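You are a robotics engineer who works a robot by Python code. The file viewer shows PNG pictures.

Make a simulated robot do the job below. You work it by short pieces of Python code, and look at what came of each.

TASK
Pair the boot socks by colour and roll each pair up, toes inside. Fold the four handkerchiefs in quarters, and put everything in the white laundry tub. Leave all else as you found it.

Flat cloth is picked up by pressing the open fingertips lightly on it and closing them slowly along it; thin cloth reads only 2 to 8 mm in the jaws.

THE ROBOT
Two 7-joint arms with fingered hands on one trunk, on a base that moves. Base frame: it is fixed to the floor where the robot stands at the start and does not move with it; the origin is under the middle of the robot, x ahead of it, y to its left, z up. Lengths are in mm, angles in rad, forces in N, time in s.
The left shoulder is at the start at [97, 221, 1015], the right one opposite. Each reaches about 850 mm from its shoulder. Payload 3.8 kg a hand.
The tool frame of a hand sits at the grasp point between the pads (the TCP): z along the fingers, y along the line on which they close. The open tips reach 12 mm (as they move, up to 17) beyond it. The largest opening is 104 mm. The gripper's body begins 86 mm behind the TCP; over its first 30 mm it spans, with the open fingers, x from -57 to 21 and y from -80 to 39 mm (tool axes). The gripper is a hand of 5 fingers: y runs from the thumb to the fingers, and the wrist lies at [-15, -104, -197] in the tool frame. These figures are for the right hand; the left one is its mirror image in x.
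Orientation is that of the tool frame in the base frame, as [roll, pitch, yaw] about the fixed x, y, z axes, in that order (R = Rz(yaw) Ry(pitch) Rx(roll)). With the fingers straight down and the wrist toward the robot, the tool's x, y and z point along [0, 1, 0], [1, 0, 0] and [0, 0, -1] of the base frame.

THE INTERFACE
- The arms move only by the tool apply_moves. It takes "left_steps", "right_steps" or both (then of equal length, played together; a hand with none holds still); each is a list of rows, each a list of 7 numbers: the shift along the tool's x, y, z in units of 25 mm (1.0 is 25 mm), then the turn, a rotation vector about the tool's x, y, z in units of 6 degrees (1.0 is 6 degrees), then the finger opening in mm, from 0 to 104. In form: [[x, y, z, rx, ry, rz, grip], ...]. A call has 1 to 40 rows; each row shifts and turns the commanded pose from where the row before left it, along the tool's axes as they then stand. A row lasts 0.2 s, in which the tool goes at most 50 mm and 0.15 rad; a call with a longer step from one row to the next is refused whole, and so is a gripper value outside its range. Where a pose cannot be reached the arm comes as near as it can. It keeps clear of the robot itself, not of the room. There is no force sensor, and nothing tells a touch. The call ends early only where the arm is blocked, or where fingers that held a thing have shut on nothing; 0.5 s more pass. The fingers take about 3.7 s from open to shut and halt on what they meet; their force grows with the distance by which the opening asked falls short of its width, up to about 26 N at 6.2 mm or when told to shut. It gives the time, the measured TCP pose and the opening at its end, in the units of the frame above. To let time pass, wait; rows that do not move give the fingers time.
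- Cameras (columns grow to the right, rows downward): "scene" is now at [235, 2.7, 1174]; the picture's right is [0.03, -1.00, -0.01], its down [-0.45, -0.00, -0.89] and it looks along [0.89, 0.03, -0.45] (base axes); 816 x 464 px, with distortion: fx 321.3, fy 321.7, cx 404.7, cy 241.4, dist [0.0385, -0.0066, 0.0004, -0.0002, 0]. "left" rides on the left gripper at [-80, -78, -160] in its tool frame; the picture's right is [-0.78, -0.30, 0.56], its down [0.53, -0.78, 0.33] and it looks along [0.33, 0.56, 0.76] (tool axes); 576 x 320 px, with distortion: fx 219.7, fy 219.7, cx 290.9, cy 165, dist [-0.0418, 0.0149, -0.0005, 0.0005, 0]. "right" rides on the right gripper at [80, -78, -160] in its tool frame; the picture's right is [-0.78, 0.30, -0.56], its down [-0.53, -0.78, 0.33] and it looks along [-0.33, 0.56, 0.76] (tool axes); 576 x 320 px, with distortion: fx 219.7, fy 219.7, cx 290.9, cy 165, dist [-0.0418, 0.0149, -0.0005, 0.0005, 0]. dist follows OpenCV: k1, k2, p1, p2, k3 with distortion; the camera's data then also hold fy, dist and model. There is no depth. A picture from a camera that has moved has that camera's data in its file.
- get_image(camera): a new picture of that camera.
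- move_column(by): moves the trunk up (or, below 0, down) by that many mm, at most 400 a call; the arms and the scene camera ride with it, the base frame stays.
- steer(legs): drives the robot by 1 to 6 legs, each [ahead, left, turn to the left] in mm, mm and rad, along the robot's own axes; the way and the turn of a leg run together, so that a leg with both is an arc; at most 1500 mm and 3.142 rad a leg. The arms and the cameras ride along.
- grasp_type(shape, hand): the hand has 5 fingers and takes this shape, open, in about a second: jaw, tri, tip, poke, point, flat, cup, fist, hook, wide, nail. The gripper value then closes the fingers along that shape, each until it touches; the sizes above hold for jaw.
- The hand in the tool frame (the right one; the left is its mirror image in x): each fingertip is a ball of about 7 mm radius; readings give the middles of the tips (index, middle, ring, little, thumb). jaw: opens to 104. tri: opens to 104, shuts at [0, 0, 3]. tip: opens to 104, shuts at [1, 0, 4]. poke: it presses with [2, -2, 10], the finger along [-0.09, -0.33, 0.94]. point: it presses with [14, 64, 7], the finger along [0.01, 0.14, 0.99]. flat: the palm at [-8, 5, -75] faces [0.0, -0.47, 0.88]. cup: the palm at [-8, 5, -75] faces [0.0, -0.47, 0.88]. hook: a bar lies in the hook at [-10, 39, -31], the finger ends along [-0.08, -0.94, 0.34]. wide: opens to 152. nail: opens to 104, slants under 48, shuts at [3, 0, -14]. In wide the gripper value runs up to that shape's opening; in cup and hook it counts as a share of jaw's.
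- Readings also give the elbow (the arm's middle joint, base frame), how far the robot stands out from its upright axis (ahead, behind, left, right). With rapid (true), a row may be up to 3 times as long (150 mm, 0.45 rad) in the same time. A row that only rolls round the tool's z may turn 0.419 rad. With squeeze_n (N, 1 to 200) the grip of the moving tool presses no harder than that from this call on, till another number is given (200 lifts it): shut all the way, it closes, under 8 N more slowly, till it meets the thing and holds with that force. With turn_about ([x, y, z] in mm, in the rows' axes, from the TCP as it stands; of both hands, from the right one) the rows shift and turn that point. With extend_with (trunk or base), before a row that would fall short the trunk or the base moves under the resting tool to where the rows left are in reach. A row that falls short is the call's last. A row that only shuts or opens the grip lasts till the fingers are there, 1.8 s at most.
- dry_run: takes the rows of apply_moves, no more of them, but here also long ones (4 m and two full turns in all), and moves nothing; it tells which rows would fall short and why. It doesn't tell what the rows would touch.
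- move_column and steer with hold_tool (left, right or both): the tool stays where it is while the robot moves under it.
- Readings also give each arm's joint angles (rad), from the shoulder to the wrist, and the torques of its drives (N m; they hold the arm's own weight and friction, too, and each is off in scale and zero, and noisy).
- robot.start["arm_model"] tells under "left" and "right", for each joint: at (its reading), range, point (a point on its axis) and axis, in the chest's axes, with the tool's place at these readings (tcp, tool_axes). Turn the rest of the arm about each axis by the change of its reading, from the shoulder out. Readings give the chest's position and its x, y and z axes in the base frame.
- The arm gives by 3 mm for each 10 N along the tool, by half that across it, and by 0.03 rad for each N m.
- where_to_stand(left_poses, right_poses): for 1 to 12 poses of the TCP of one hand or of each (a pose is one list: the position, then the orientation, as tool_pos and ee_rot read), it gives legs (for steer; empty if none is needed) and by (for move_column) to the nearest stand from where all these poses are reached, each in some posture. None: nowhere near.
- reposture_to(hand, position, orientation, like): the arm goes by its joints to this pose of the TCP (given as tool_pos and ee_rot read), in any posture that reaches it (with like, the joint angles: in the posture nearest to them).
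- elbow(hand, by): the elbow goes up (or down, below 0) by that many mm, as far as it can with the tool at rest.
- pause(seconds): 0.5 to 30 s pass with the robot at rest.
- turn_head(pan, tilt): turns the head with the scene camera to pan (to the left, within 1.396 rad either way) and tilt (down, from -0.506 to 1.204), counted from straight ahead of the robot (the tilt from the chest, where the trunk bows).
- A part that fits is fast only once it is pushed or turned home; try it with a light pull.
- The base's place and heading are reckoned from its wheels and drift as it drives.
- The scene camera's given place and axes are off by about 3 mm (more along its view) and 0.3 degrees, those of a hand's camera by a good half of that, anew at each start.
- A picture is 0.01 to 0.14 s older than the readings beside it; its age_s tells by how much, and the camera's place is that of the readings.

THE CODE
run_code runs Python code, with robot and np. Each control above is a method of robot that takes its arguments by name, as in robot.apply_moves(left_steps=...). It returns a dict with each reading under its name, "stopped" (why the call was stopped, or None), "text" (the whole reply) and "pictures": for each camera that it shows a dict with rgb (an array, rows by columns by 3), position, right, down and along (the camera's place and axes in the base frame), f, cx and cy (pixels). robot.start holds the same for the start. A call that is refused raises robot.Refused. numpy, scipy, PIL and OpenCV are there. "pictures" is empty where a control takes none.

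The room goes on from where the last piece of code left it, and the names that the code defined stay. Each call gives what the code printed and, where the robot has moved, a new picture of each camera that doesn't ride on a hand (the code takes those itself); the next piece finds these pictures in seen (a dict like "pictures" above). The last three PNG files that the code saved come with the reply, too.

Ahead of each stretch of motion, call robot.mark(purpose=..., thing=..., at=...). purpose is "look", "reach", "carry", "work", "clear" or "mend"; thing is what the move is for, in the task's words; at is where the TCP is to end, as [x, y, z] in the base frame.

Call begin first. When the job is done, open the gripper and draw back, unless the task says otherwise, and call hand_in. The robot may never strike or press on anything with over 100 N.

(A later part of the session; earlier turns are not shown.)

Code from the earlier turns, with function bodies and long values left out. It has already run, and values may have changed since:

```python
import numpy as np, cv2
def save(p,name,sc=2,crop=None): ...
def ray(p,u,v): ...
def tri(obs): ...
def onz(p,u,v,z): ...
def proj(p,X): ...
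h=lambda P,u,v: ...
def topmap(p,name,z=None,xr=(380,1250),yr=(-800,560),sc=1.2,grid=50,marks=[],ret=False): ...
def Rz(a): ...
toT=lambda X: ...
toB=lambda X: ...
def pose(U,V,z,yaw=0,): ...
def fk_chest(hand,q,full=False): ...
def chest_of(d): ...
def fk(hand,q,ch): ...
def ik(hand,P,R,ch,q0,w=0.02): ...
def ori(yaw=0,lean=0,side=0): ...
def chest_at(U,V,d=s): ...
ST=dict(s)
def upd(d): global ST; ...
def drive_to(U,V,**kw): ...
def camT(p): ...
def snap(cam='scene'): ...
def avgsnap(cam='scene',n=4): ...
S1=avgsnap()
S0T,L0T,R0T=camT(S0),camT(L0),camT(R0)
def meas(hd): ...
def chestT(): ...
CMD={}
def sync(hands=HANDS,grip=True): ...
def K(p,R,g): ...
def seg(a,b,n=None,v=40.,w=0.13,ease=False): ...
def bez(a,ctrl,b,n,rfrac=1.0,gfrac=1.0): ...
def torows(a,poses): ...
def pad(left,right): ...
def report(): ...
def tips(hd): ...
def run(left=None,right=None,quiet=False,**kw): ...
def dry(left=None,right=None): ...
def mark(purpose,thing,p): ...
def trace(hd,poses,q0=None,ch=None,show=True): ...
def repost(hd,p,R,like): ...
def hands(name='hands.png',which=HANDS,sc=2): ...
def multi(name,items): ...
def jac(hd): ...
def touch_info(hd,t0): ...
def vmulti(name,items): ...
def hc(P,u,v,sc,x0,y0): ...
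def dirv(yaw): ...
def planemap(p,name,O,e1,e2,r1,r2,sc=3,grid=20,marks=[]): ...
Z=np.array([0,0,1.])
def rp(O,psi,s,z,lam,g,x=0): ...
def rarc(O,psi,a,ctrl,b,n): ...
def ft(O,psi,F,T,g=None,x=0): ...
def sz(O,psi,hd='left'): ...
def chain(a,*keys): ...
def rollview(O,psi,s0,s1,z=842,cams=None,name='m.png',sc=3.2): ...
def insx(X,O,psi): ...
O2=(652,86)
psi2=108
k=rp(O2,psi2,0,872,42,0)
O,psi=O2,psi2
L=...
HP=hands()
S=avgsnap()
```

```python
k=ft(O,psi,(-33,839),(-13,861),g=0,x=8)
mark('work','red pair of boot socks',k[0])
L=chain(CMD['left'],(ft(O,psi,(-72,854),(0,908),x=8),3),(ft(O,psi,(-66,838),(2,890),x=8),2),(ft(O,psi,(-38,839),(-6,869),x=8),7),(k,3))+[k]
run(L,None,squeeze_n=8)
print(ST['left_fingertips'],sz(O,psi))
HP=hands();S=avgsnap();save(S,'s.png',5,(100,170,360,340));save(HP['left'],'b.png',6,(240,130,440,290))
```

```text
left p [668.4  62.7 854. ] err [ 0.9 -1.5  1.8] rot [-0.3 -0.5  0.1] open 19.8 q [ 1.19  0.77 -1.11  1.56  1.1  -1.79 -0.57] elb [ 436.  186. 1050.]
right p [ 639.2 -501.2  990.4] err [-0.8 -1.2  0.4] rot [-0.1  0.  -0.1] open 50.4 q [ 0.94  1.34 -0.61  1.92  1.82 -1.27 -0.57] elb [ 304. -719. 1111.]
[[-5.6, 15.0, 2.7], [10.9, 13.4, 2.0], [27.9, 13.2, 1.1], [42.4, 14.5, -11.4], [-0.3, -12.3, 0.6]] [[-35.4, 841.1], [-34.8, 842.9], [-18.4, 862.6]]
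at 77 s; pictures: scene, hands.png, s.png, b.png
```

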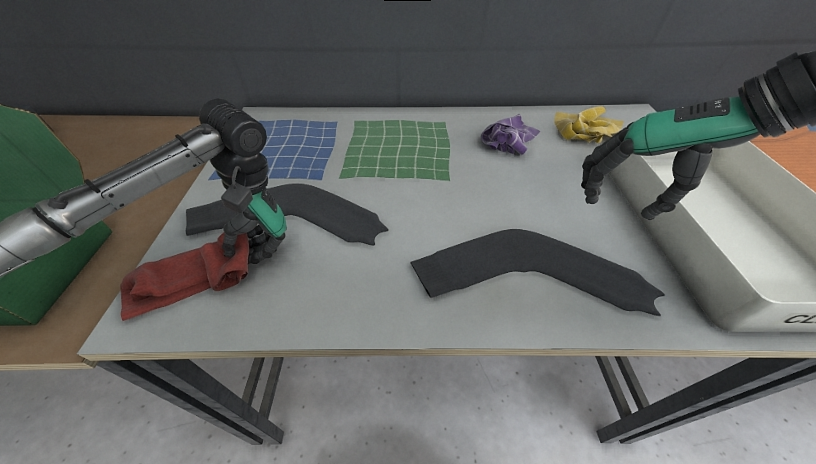

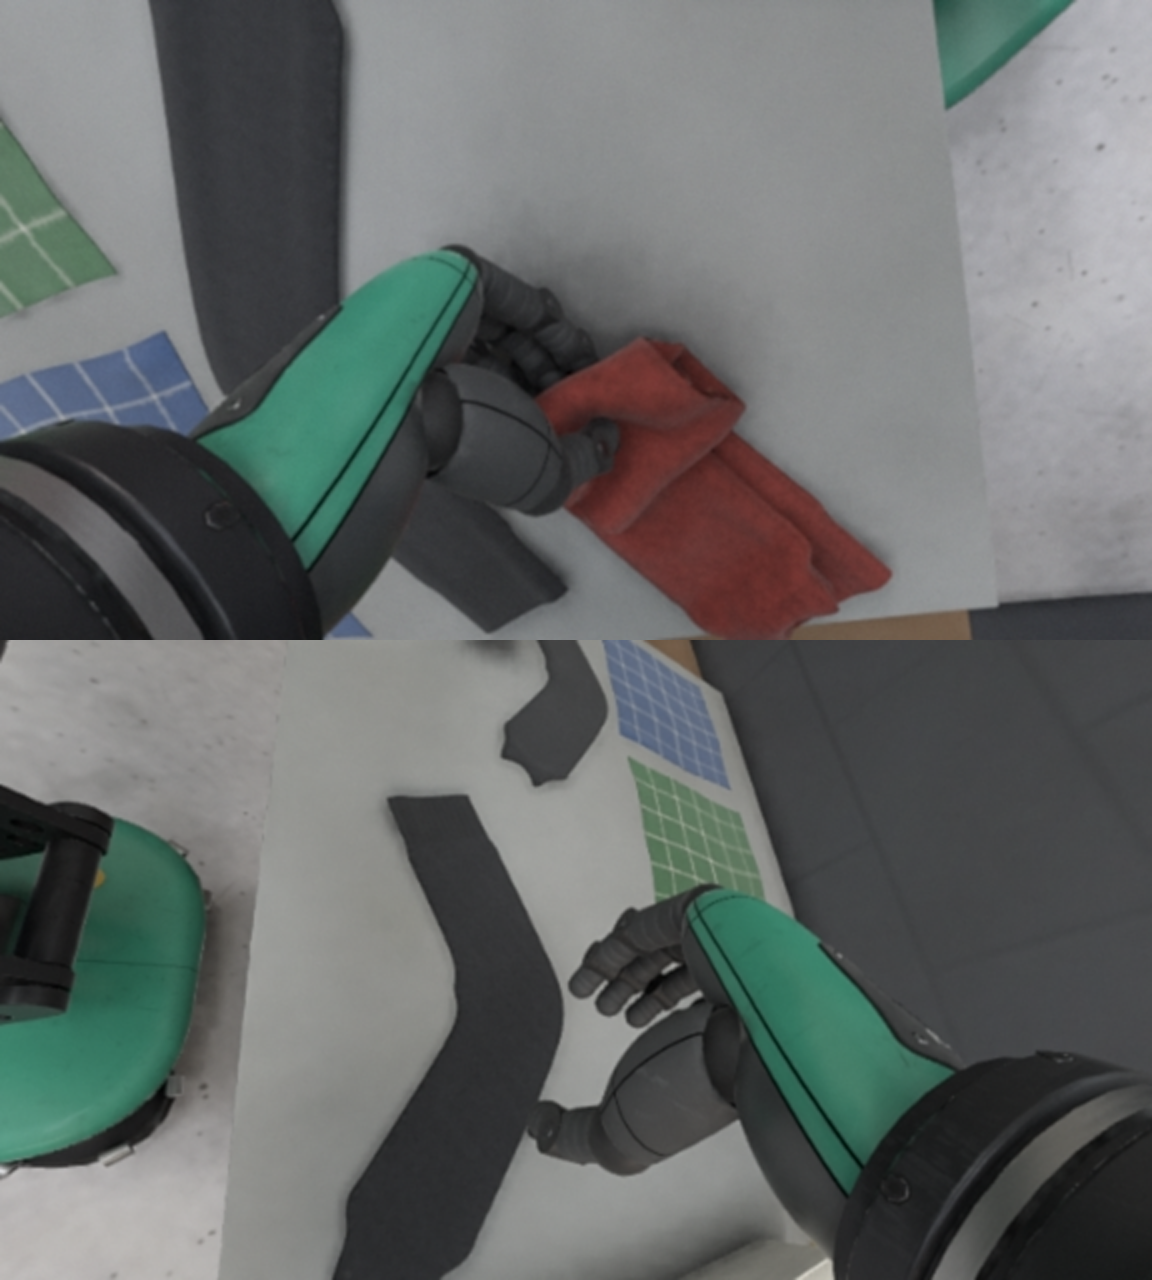

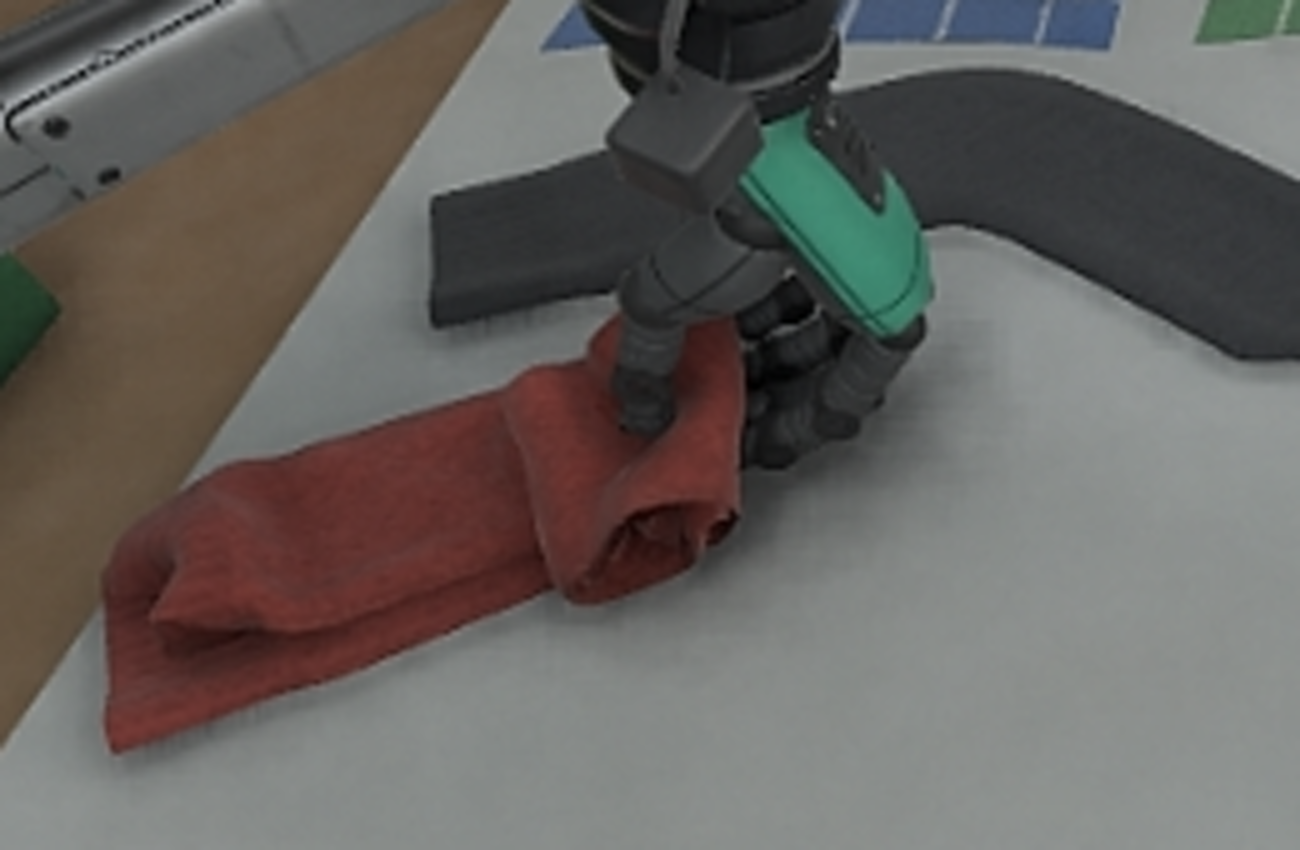

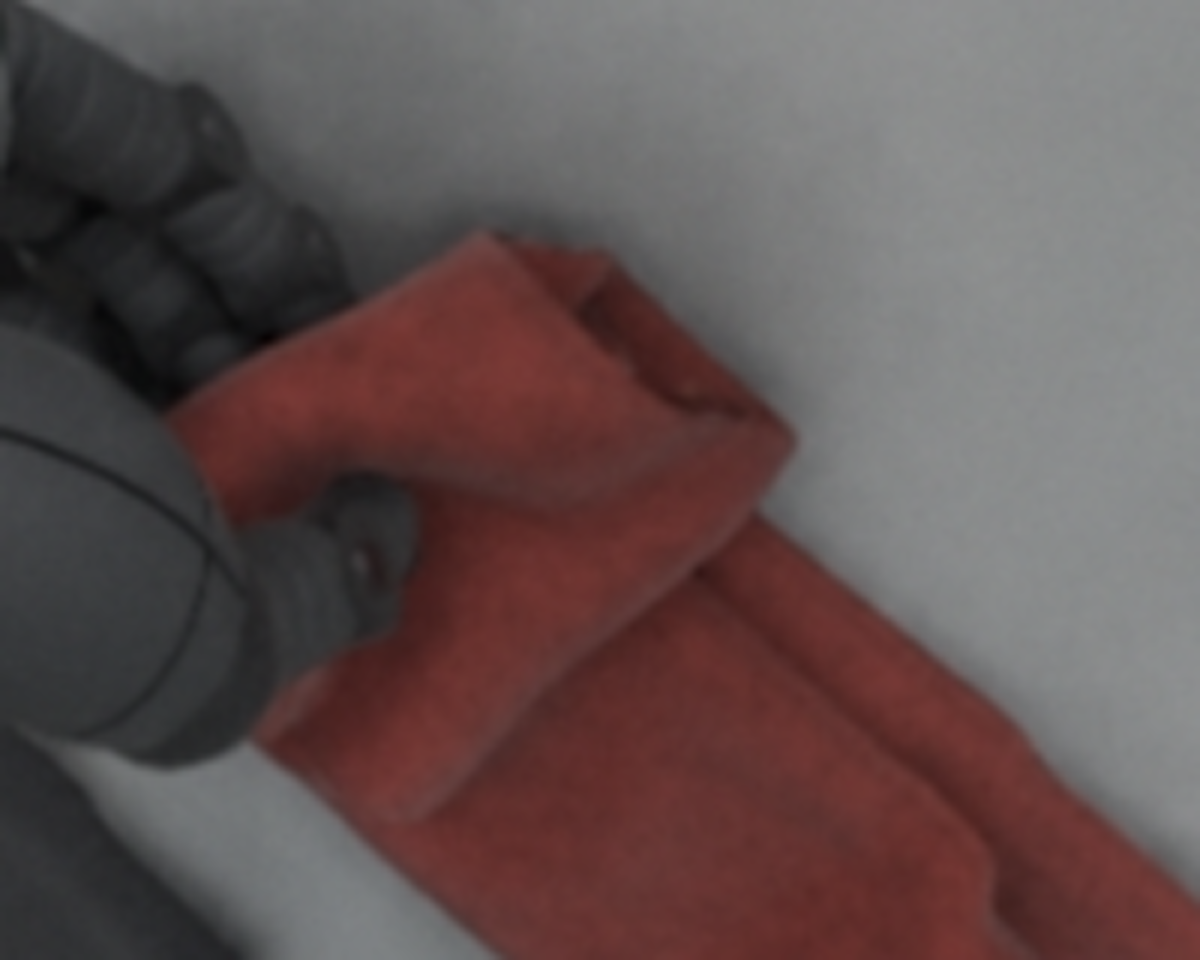

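```python
O=(660,-105);psi=98
k=rp(O,psi,0,860,-42,0)
mark('work','red pair of boot socks',k[0])
L=bez(CMD['left'],[np.array([668,20,860])],k,9)
run(L,None)
HP=hands();S=avgsnap();save(S,'s.png',5,(160,170,420,340));rollview(O,psi,-60,240,z=840)
```

```text
left p [ 660.  -105.   858.8] err [ 0.  -0.  -1.2] rot [0.3 0.1 0.1] open 18.7 q [ 1.23  0.43 -1.17  1.54  1.09 -1.81 -0.45] elb [ 481.  100. 1036.]
right p [ 639.7 -500.9  990.3] err [-0.3 -0.9  0.3] rot [-0.1  0.  -0.1] open 50.4 q [ 0.93  1.34 -0.61  1.91  1.82 -1.27 -0.58] elb [ 304. -719. 1111.]
at 80 s; pictures: scene, hands.png, s.png, m.png
```

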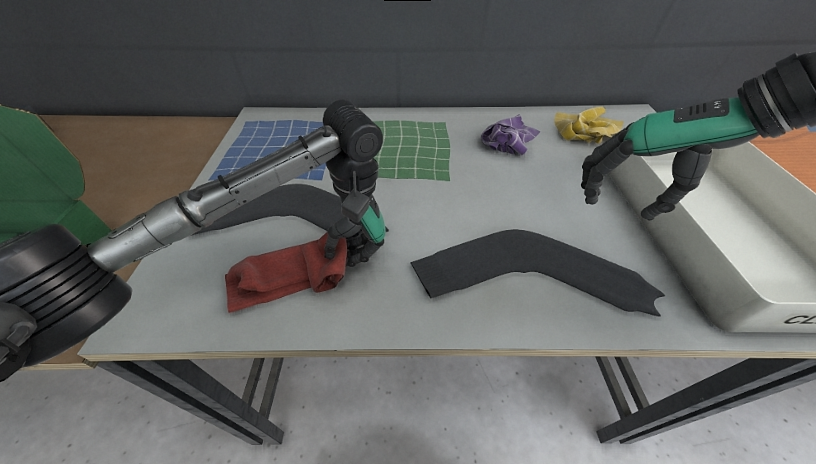

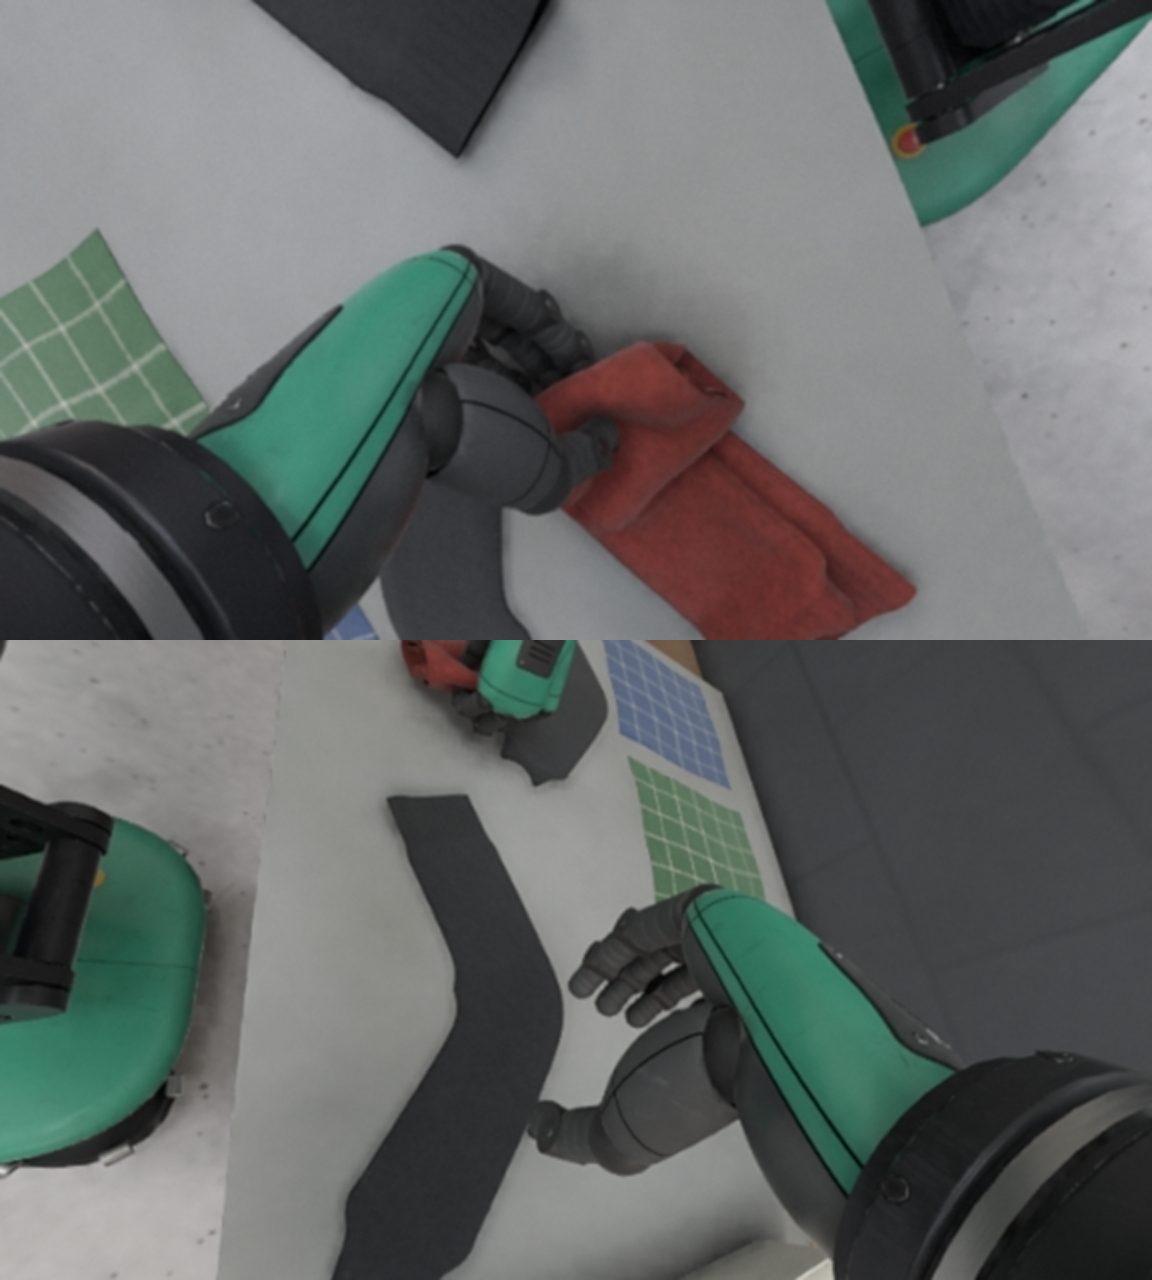

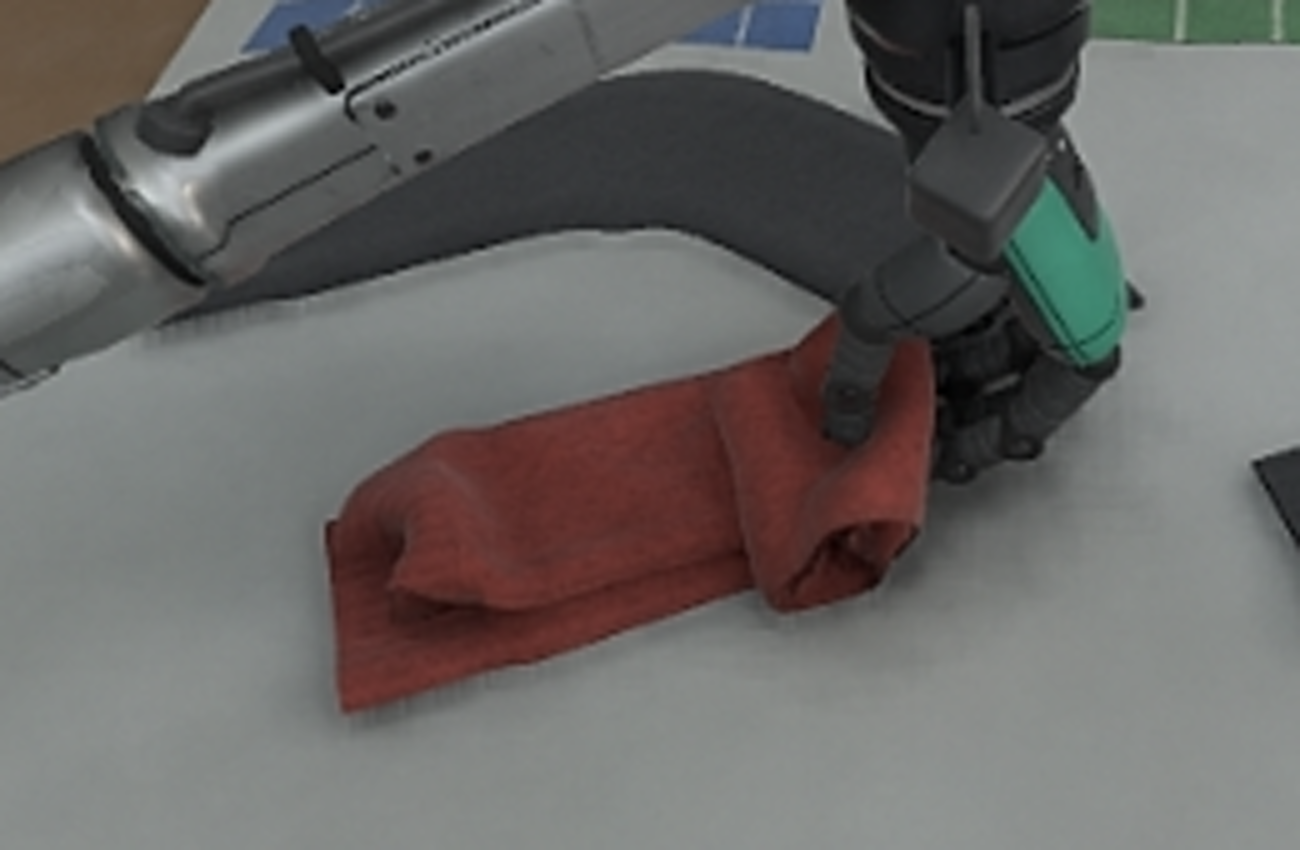

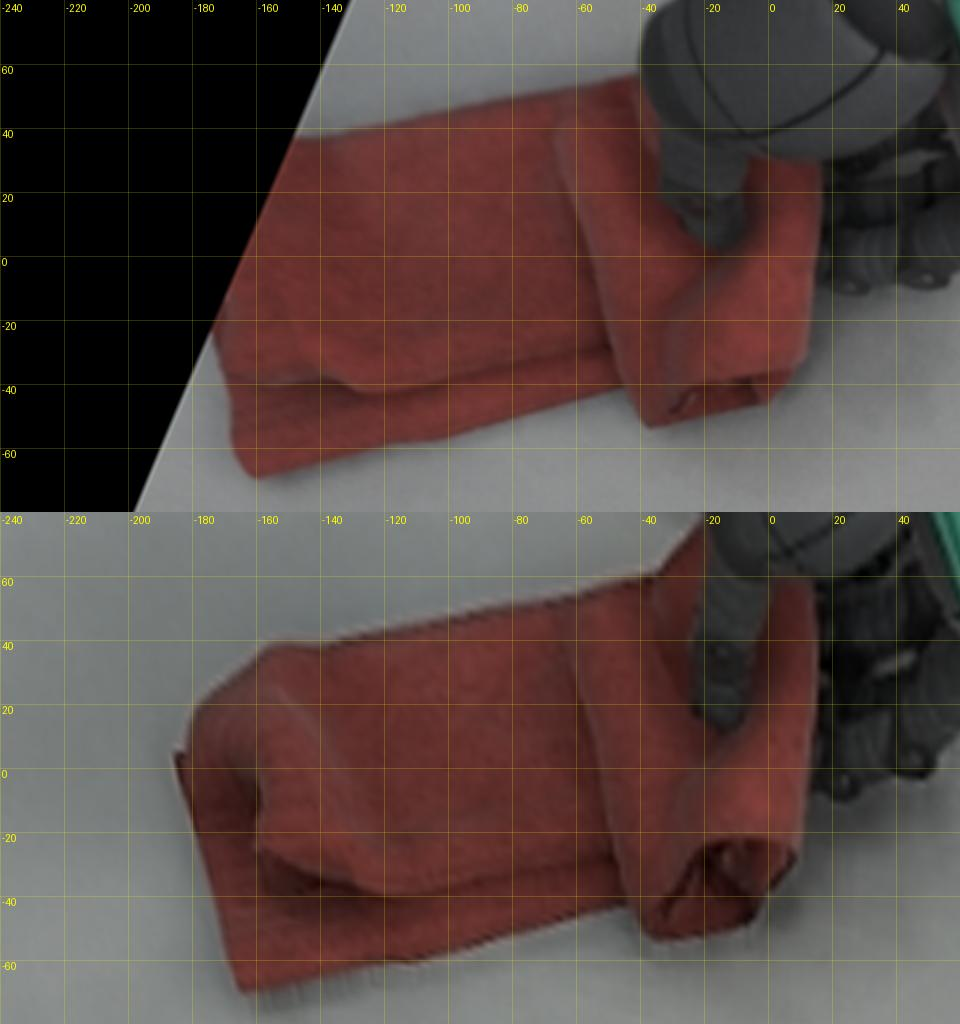

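```python
P2=np.array([*O,0])+100*dirv(98)-12*dirv(8);O2=tuple(P2[:2]);psi2=114
k=rp(O2,psi2,0,880,42,0)
mark('work','red pair of boot socks',k[0])
P=lambda s,x,z:np.array([*O,0])+s*dirv(psi)+x*dirv(psi-90)+z*Z
L=bez(CMD['left'],[P(14,0,903),P(76,-8,912)],k,12)
run(L,None)
print(O2,sz(O2,psi2))
HP=hands();S=avgsnap();save(S,'s.png',5,(160,170,420,340));save(HP['left'],'b.png',6,(240,130,440,290))
```

```text
left p [634.9  -8.1 879.4] err [ 0.7 -0.4 -0.6] rot [-0.2  0.1 -0. ] open 18.7 q [ 0.02  1.01 -0.09  1.81  2.35 -0.9  -1.49] elb [242. 249. 993.]
right p [ 639.6 -500.8  990.6] err [-0.4 -0.8  0.6] rot [-0.1  0.  -0.1] open 50.4 q [ 0.94  1.34 -0.61  1.92  1.82 -1.27 -0.57] elb [ 304. -719. 1111.]
(np.float64(634.1994730790947), np.float64(-7.643270337363754)) [[-13.1, 886.5], [-14.1, 887.8], [7.0, 871.3]]
at 83 s; pictures: scene, hands.png, s.png, b.png
```

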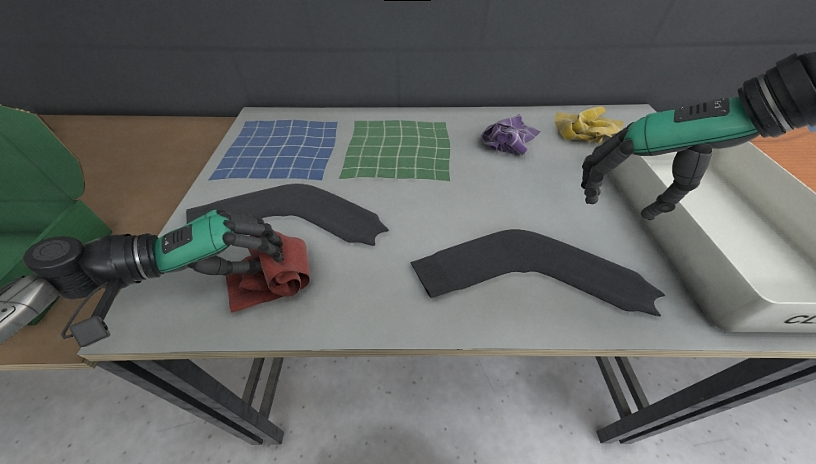

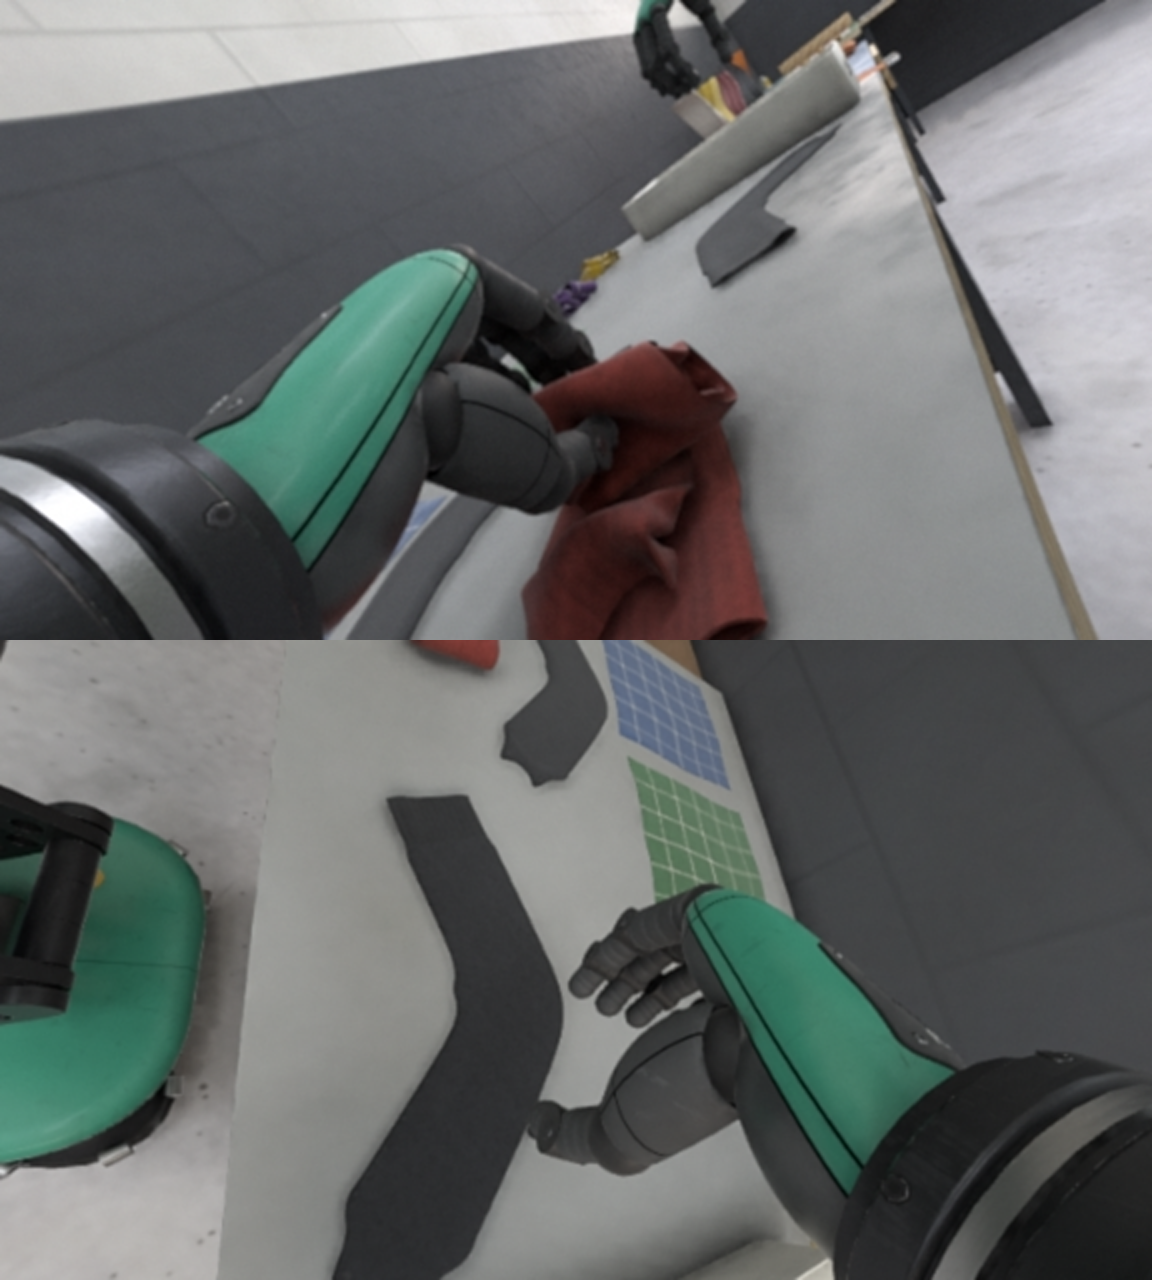

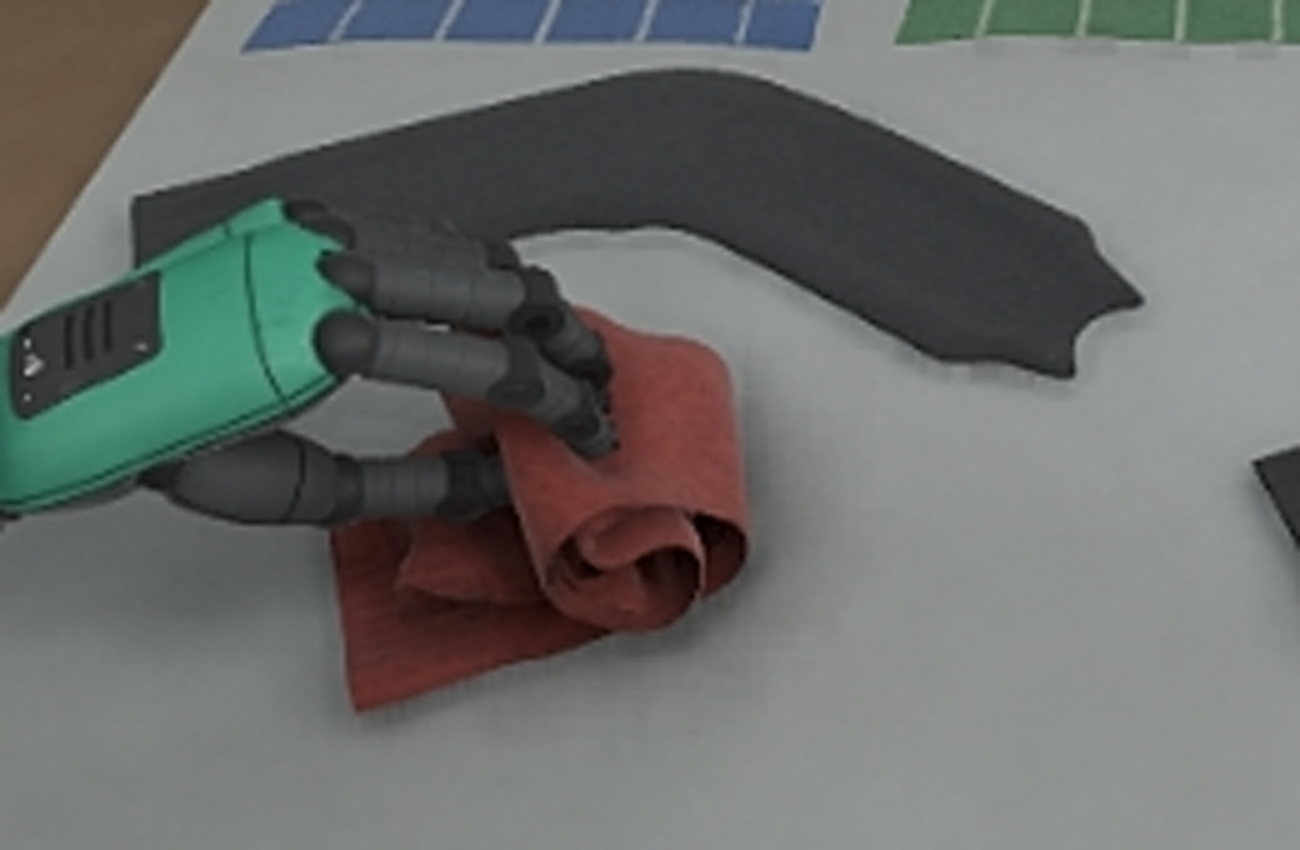

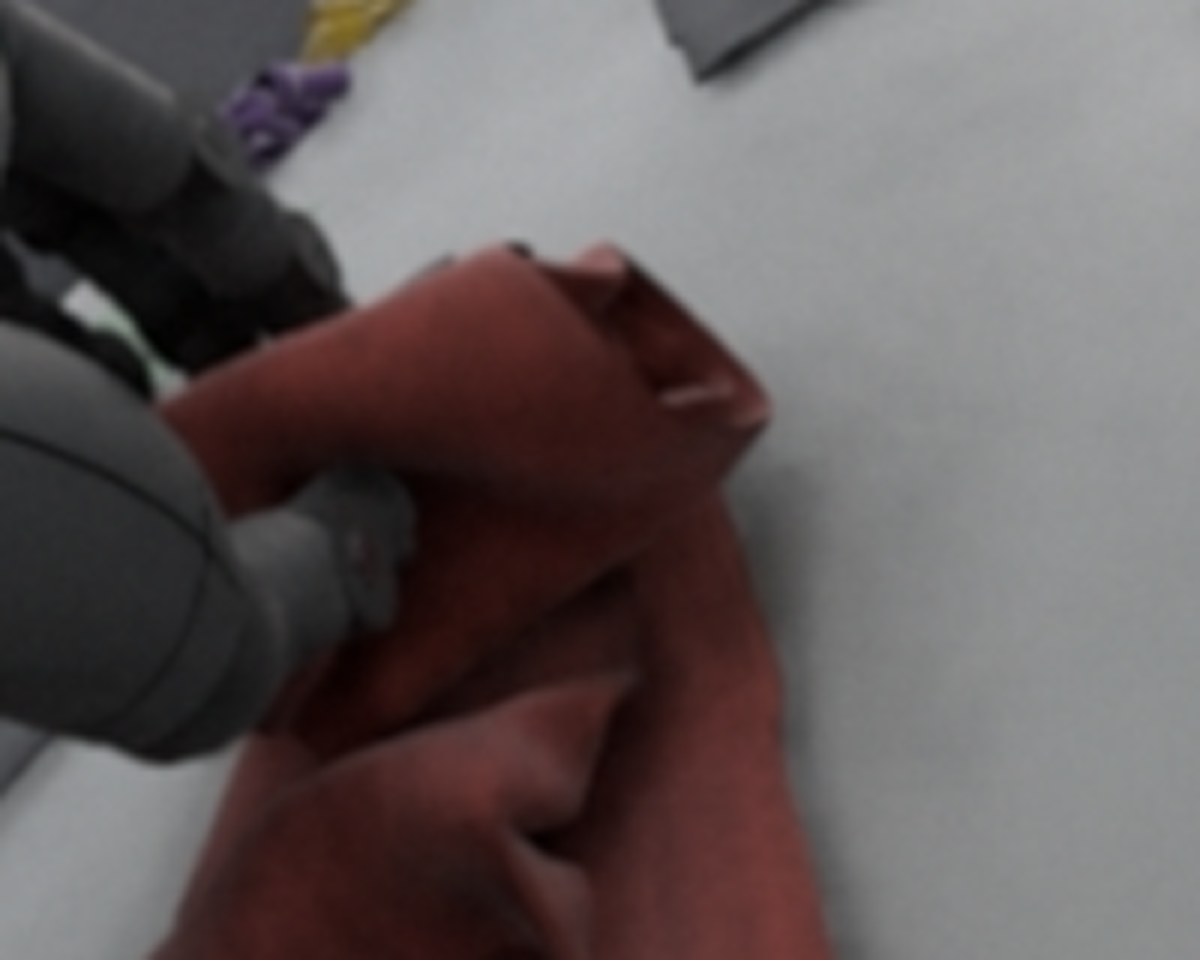

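```python
O,psi=O2,psi2
mark('clear','red pair of boot socks',ft(O,psi,(-45,912),(28,938))[0])
L=chain(CMD['left'],(ft(O,psi,(-4,878),(16,861),g=0),2),(ft(O,psi,(-2,876),(52,860)),6),(ft(O,psi,(-14,908),(52,910)),3),(ft(O,psi,(-45,912),(28,938)),2))
run(L,None)
HP=hands();S=avgsnap();save(S,'s.png',5,(160,170,420,340));rollview(O,psi,-110,150,z=852)
```

```text
left p [639.  -16.7 927.3] err [ 0.9 -0.3 -0.8] rot [0.3 0.3 0.3] open 61.9 q [ 1.02  0.89 -0.74  1.9   1.35 -1.65 -0.35] elb [ 399.  216. 1042.]
right p [ 640.  -501.2  990.1] err [ 0.  -1.2  0.1] rot [-0.1  0.  -0.1] open 50.4 q [ 0.94  1.34 -0.61  1.92  1.82 -1.27 -0.57] elb [ 304. -719. 1110.]
at 87 s; pictures: scene, hands.png, s.png, m.png
```

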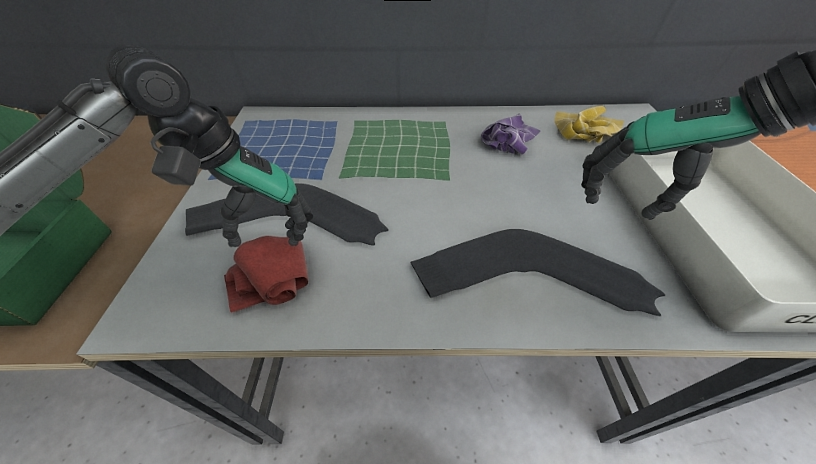

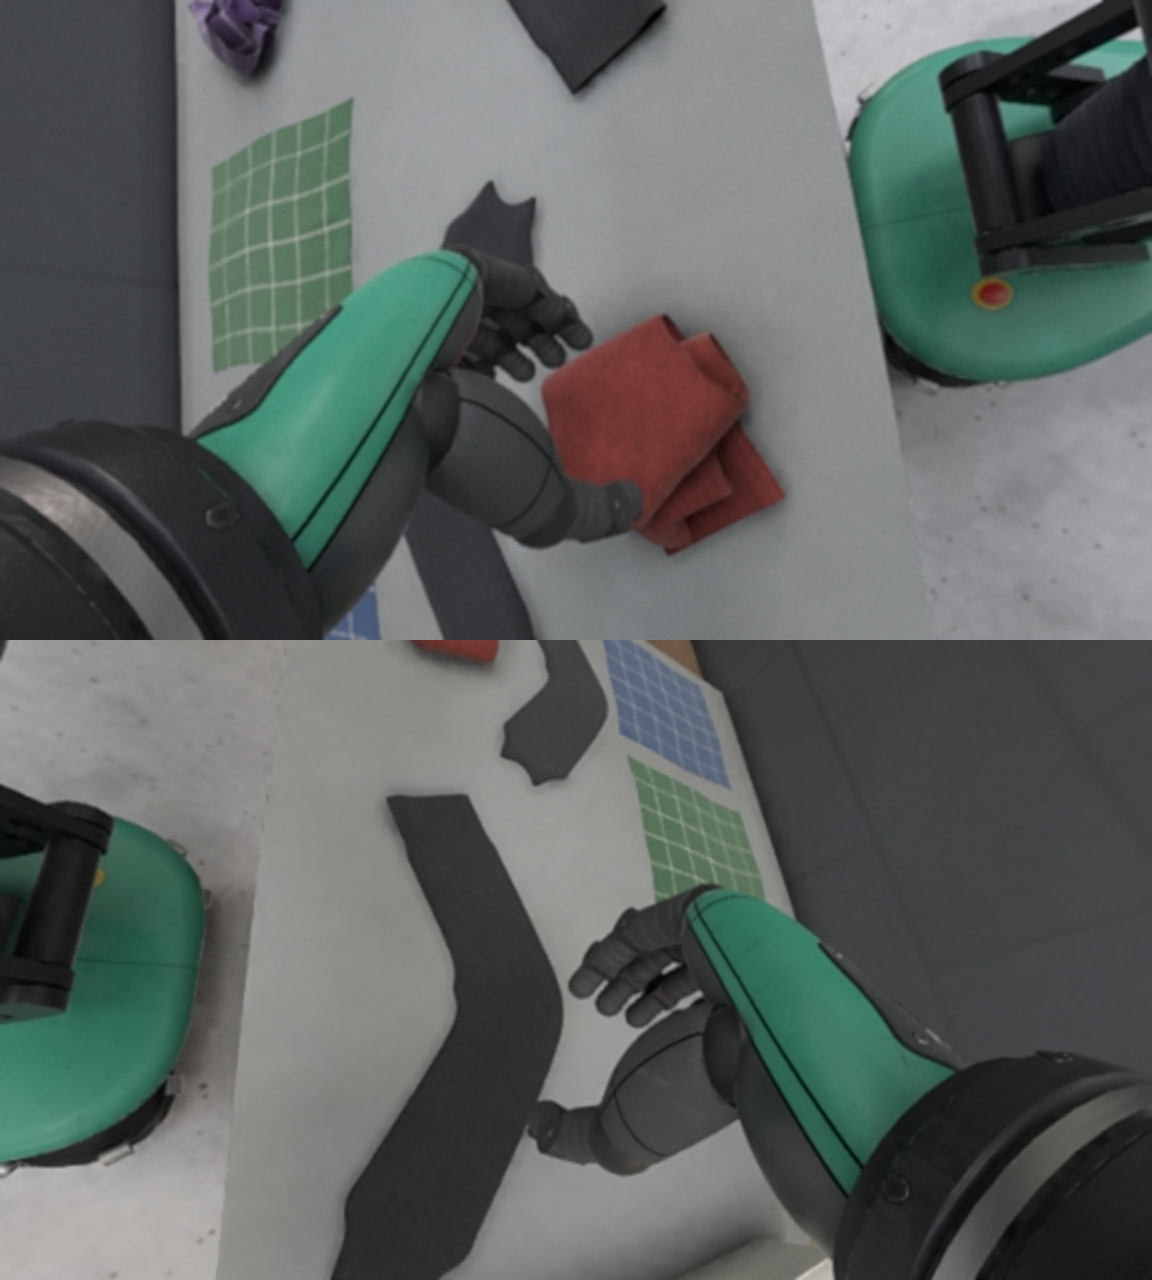

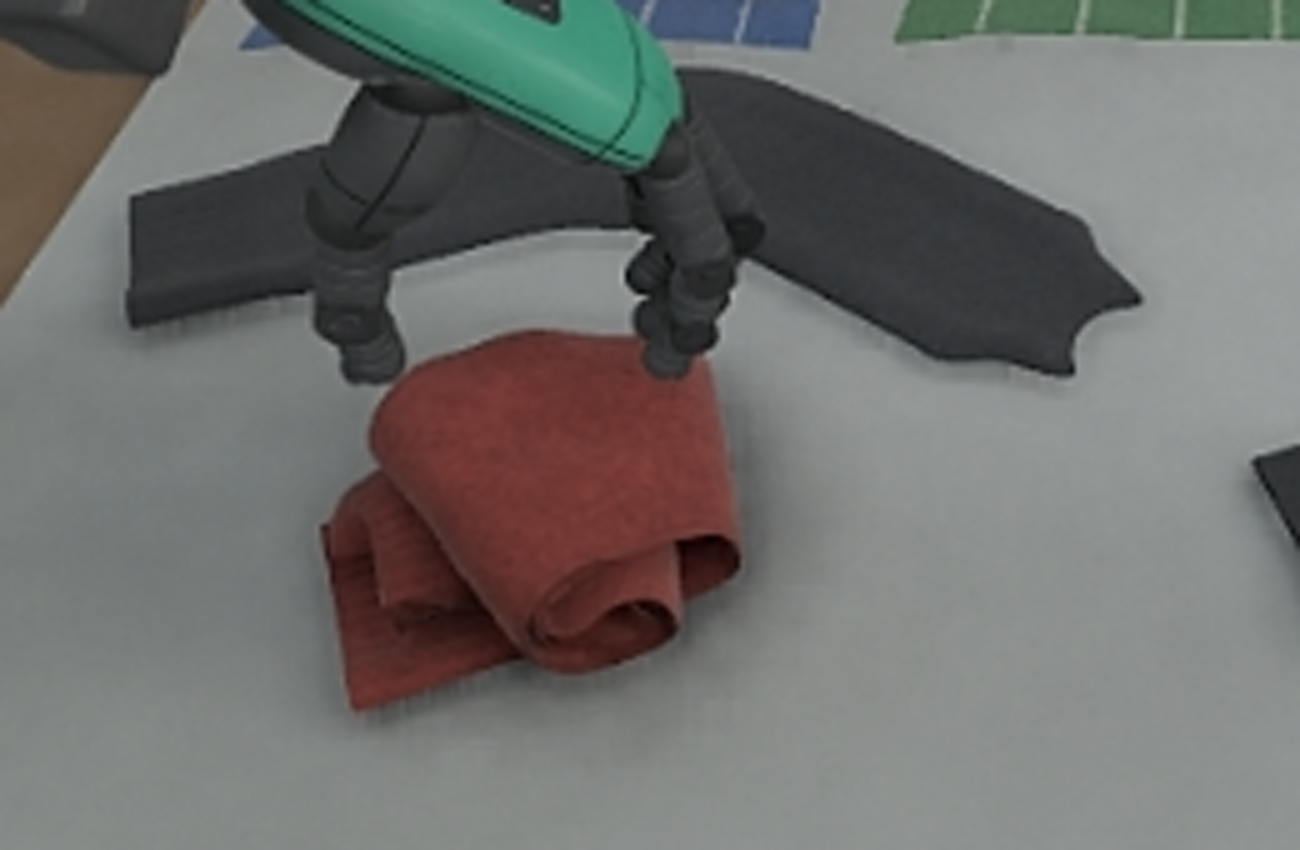

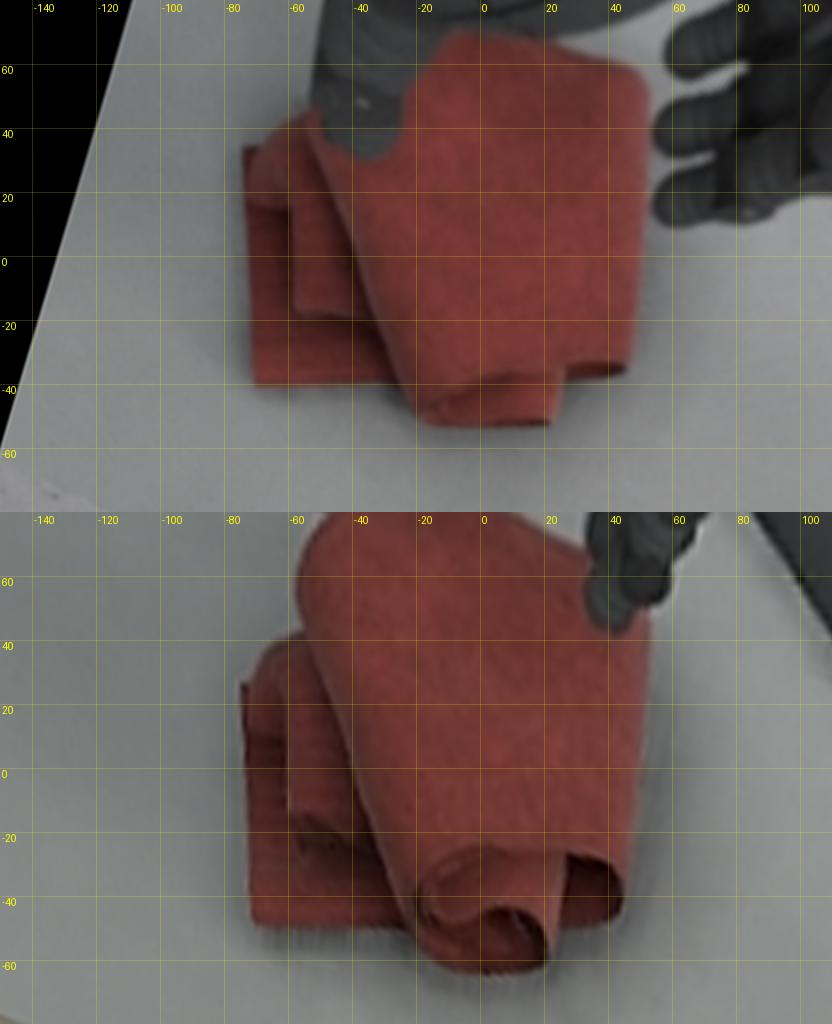

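```python
k=ft(O,psi,(-24,840),(2,866),g=0,x=5)
mark('work','red pair of boot socks',k[0])
L=chain(CMD['left'],(ft(O,psi,(-70,856),(18,914),x=5),3),(ft(O,psi,(-64,838),(22,896),x=5),2),(ft(O,psi,(-30,839),(8,874),x=5),9),(k,4))+[k]
run(L,None,squeeze_n=6)
print(ST['left_fingertips'],sz(O,psi))
HP=hands();S=avgsnap();save(S,'s.png',5,(160,170,420,340));save(HP['left'],'b.png',6,(240,130,440,290))
```

```text
left p [644.4 -18.6 855.8] err [ 0.2 -0.8  0.5] rot [-0.  -0.2  0.3] open 25.2 q [ 1.16  0.65 -1.09  1.63  1.1  -1.84 -0.3 ] elb [ 450.  157. 1035.]
right p [ 639.6 -500.9  990.4] err [-0.4 -0.9  0.4] rot [-0.1  0.  -0.1] open 50.4 q [ 0.93  1.34 -0.61  1.91  1.82 -1.27 -0.58] elb [ 304. -719. 1111.]
[[-5.2, 16.4, 3.5], [11.5, 17.3, 3.7], [26.9, 15.9, 0.1], [42.9, 18.0, -12.3], [-0.1, -13.7, 0.6]] [[-23.3, 841.7], [-23.7, 841.0], [-4.0, 865.0]]
at 91 s; pictures: scene, hands.png, s.png, b.png
```

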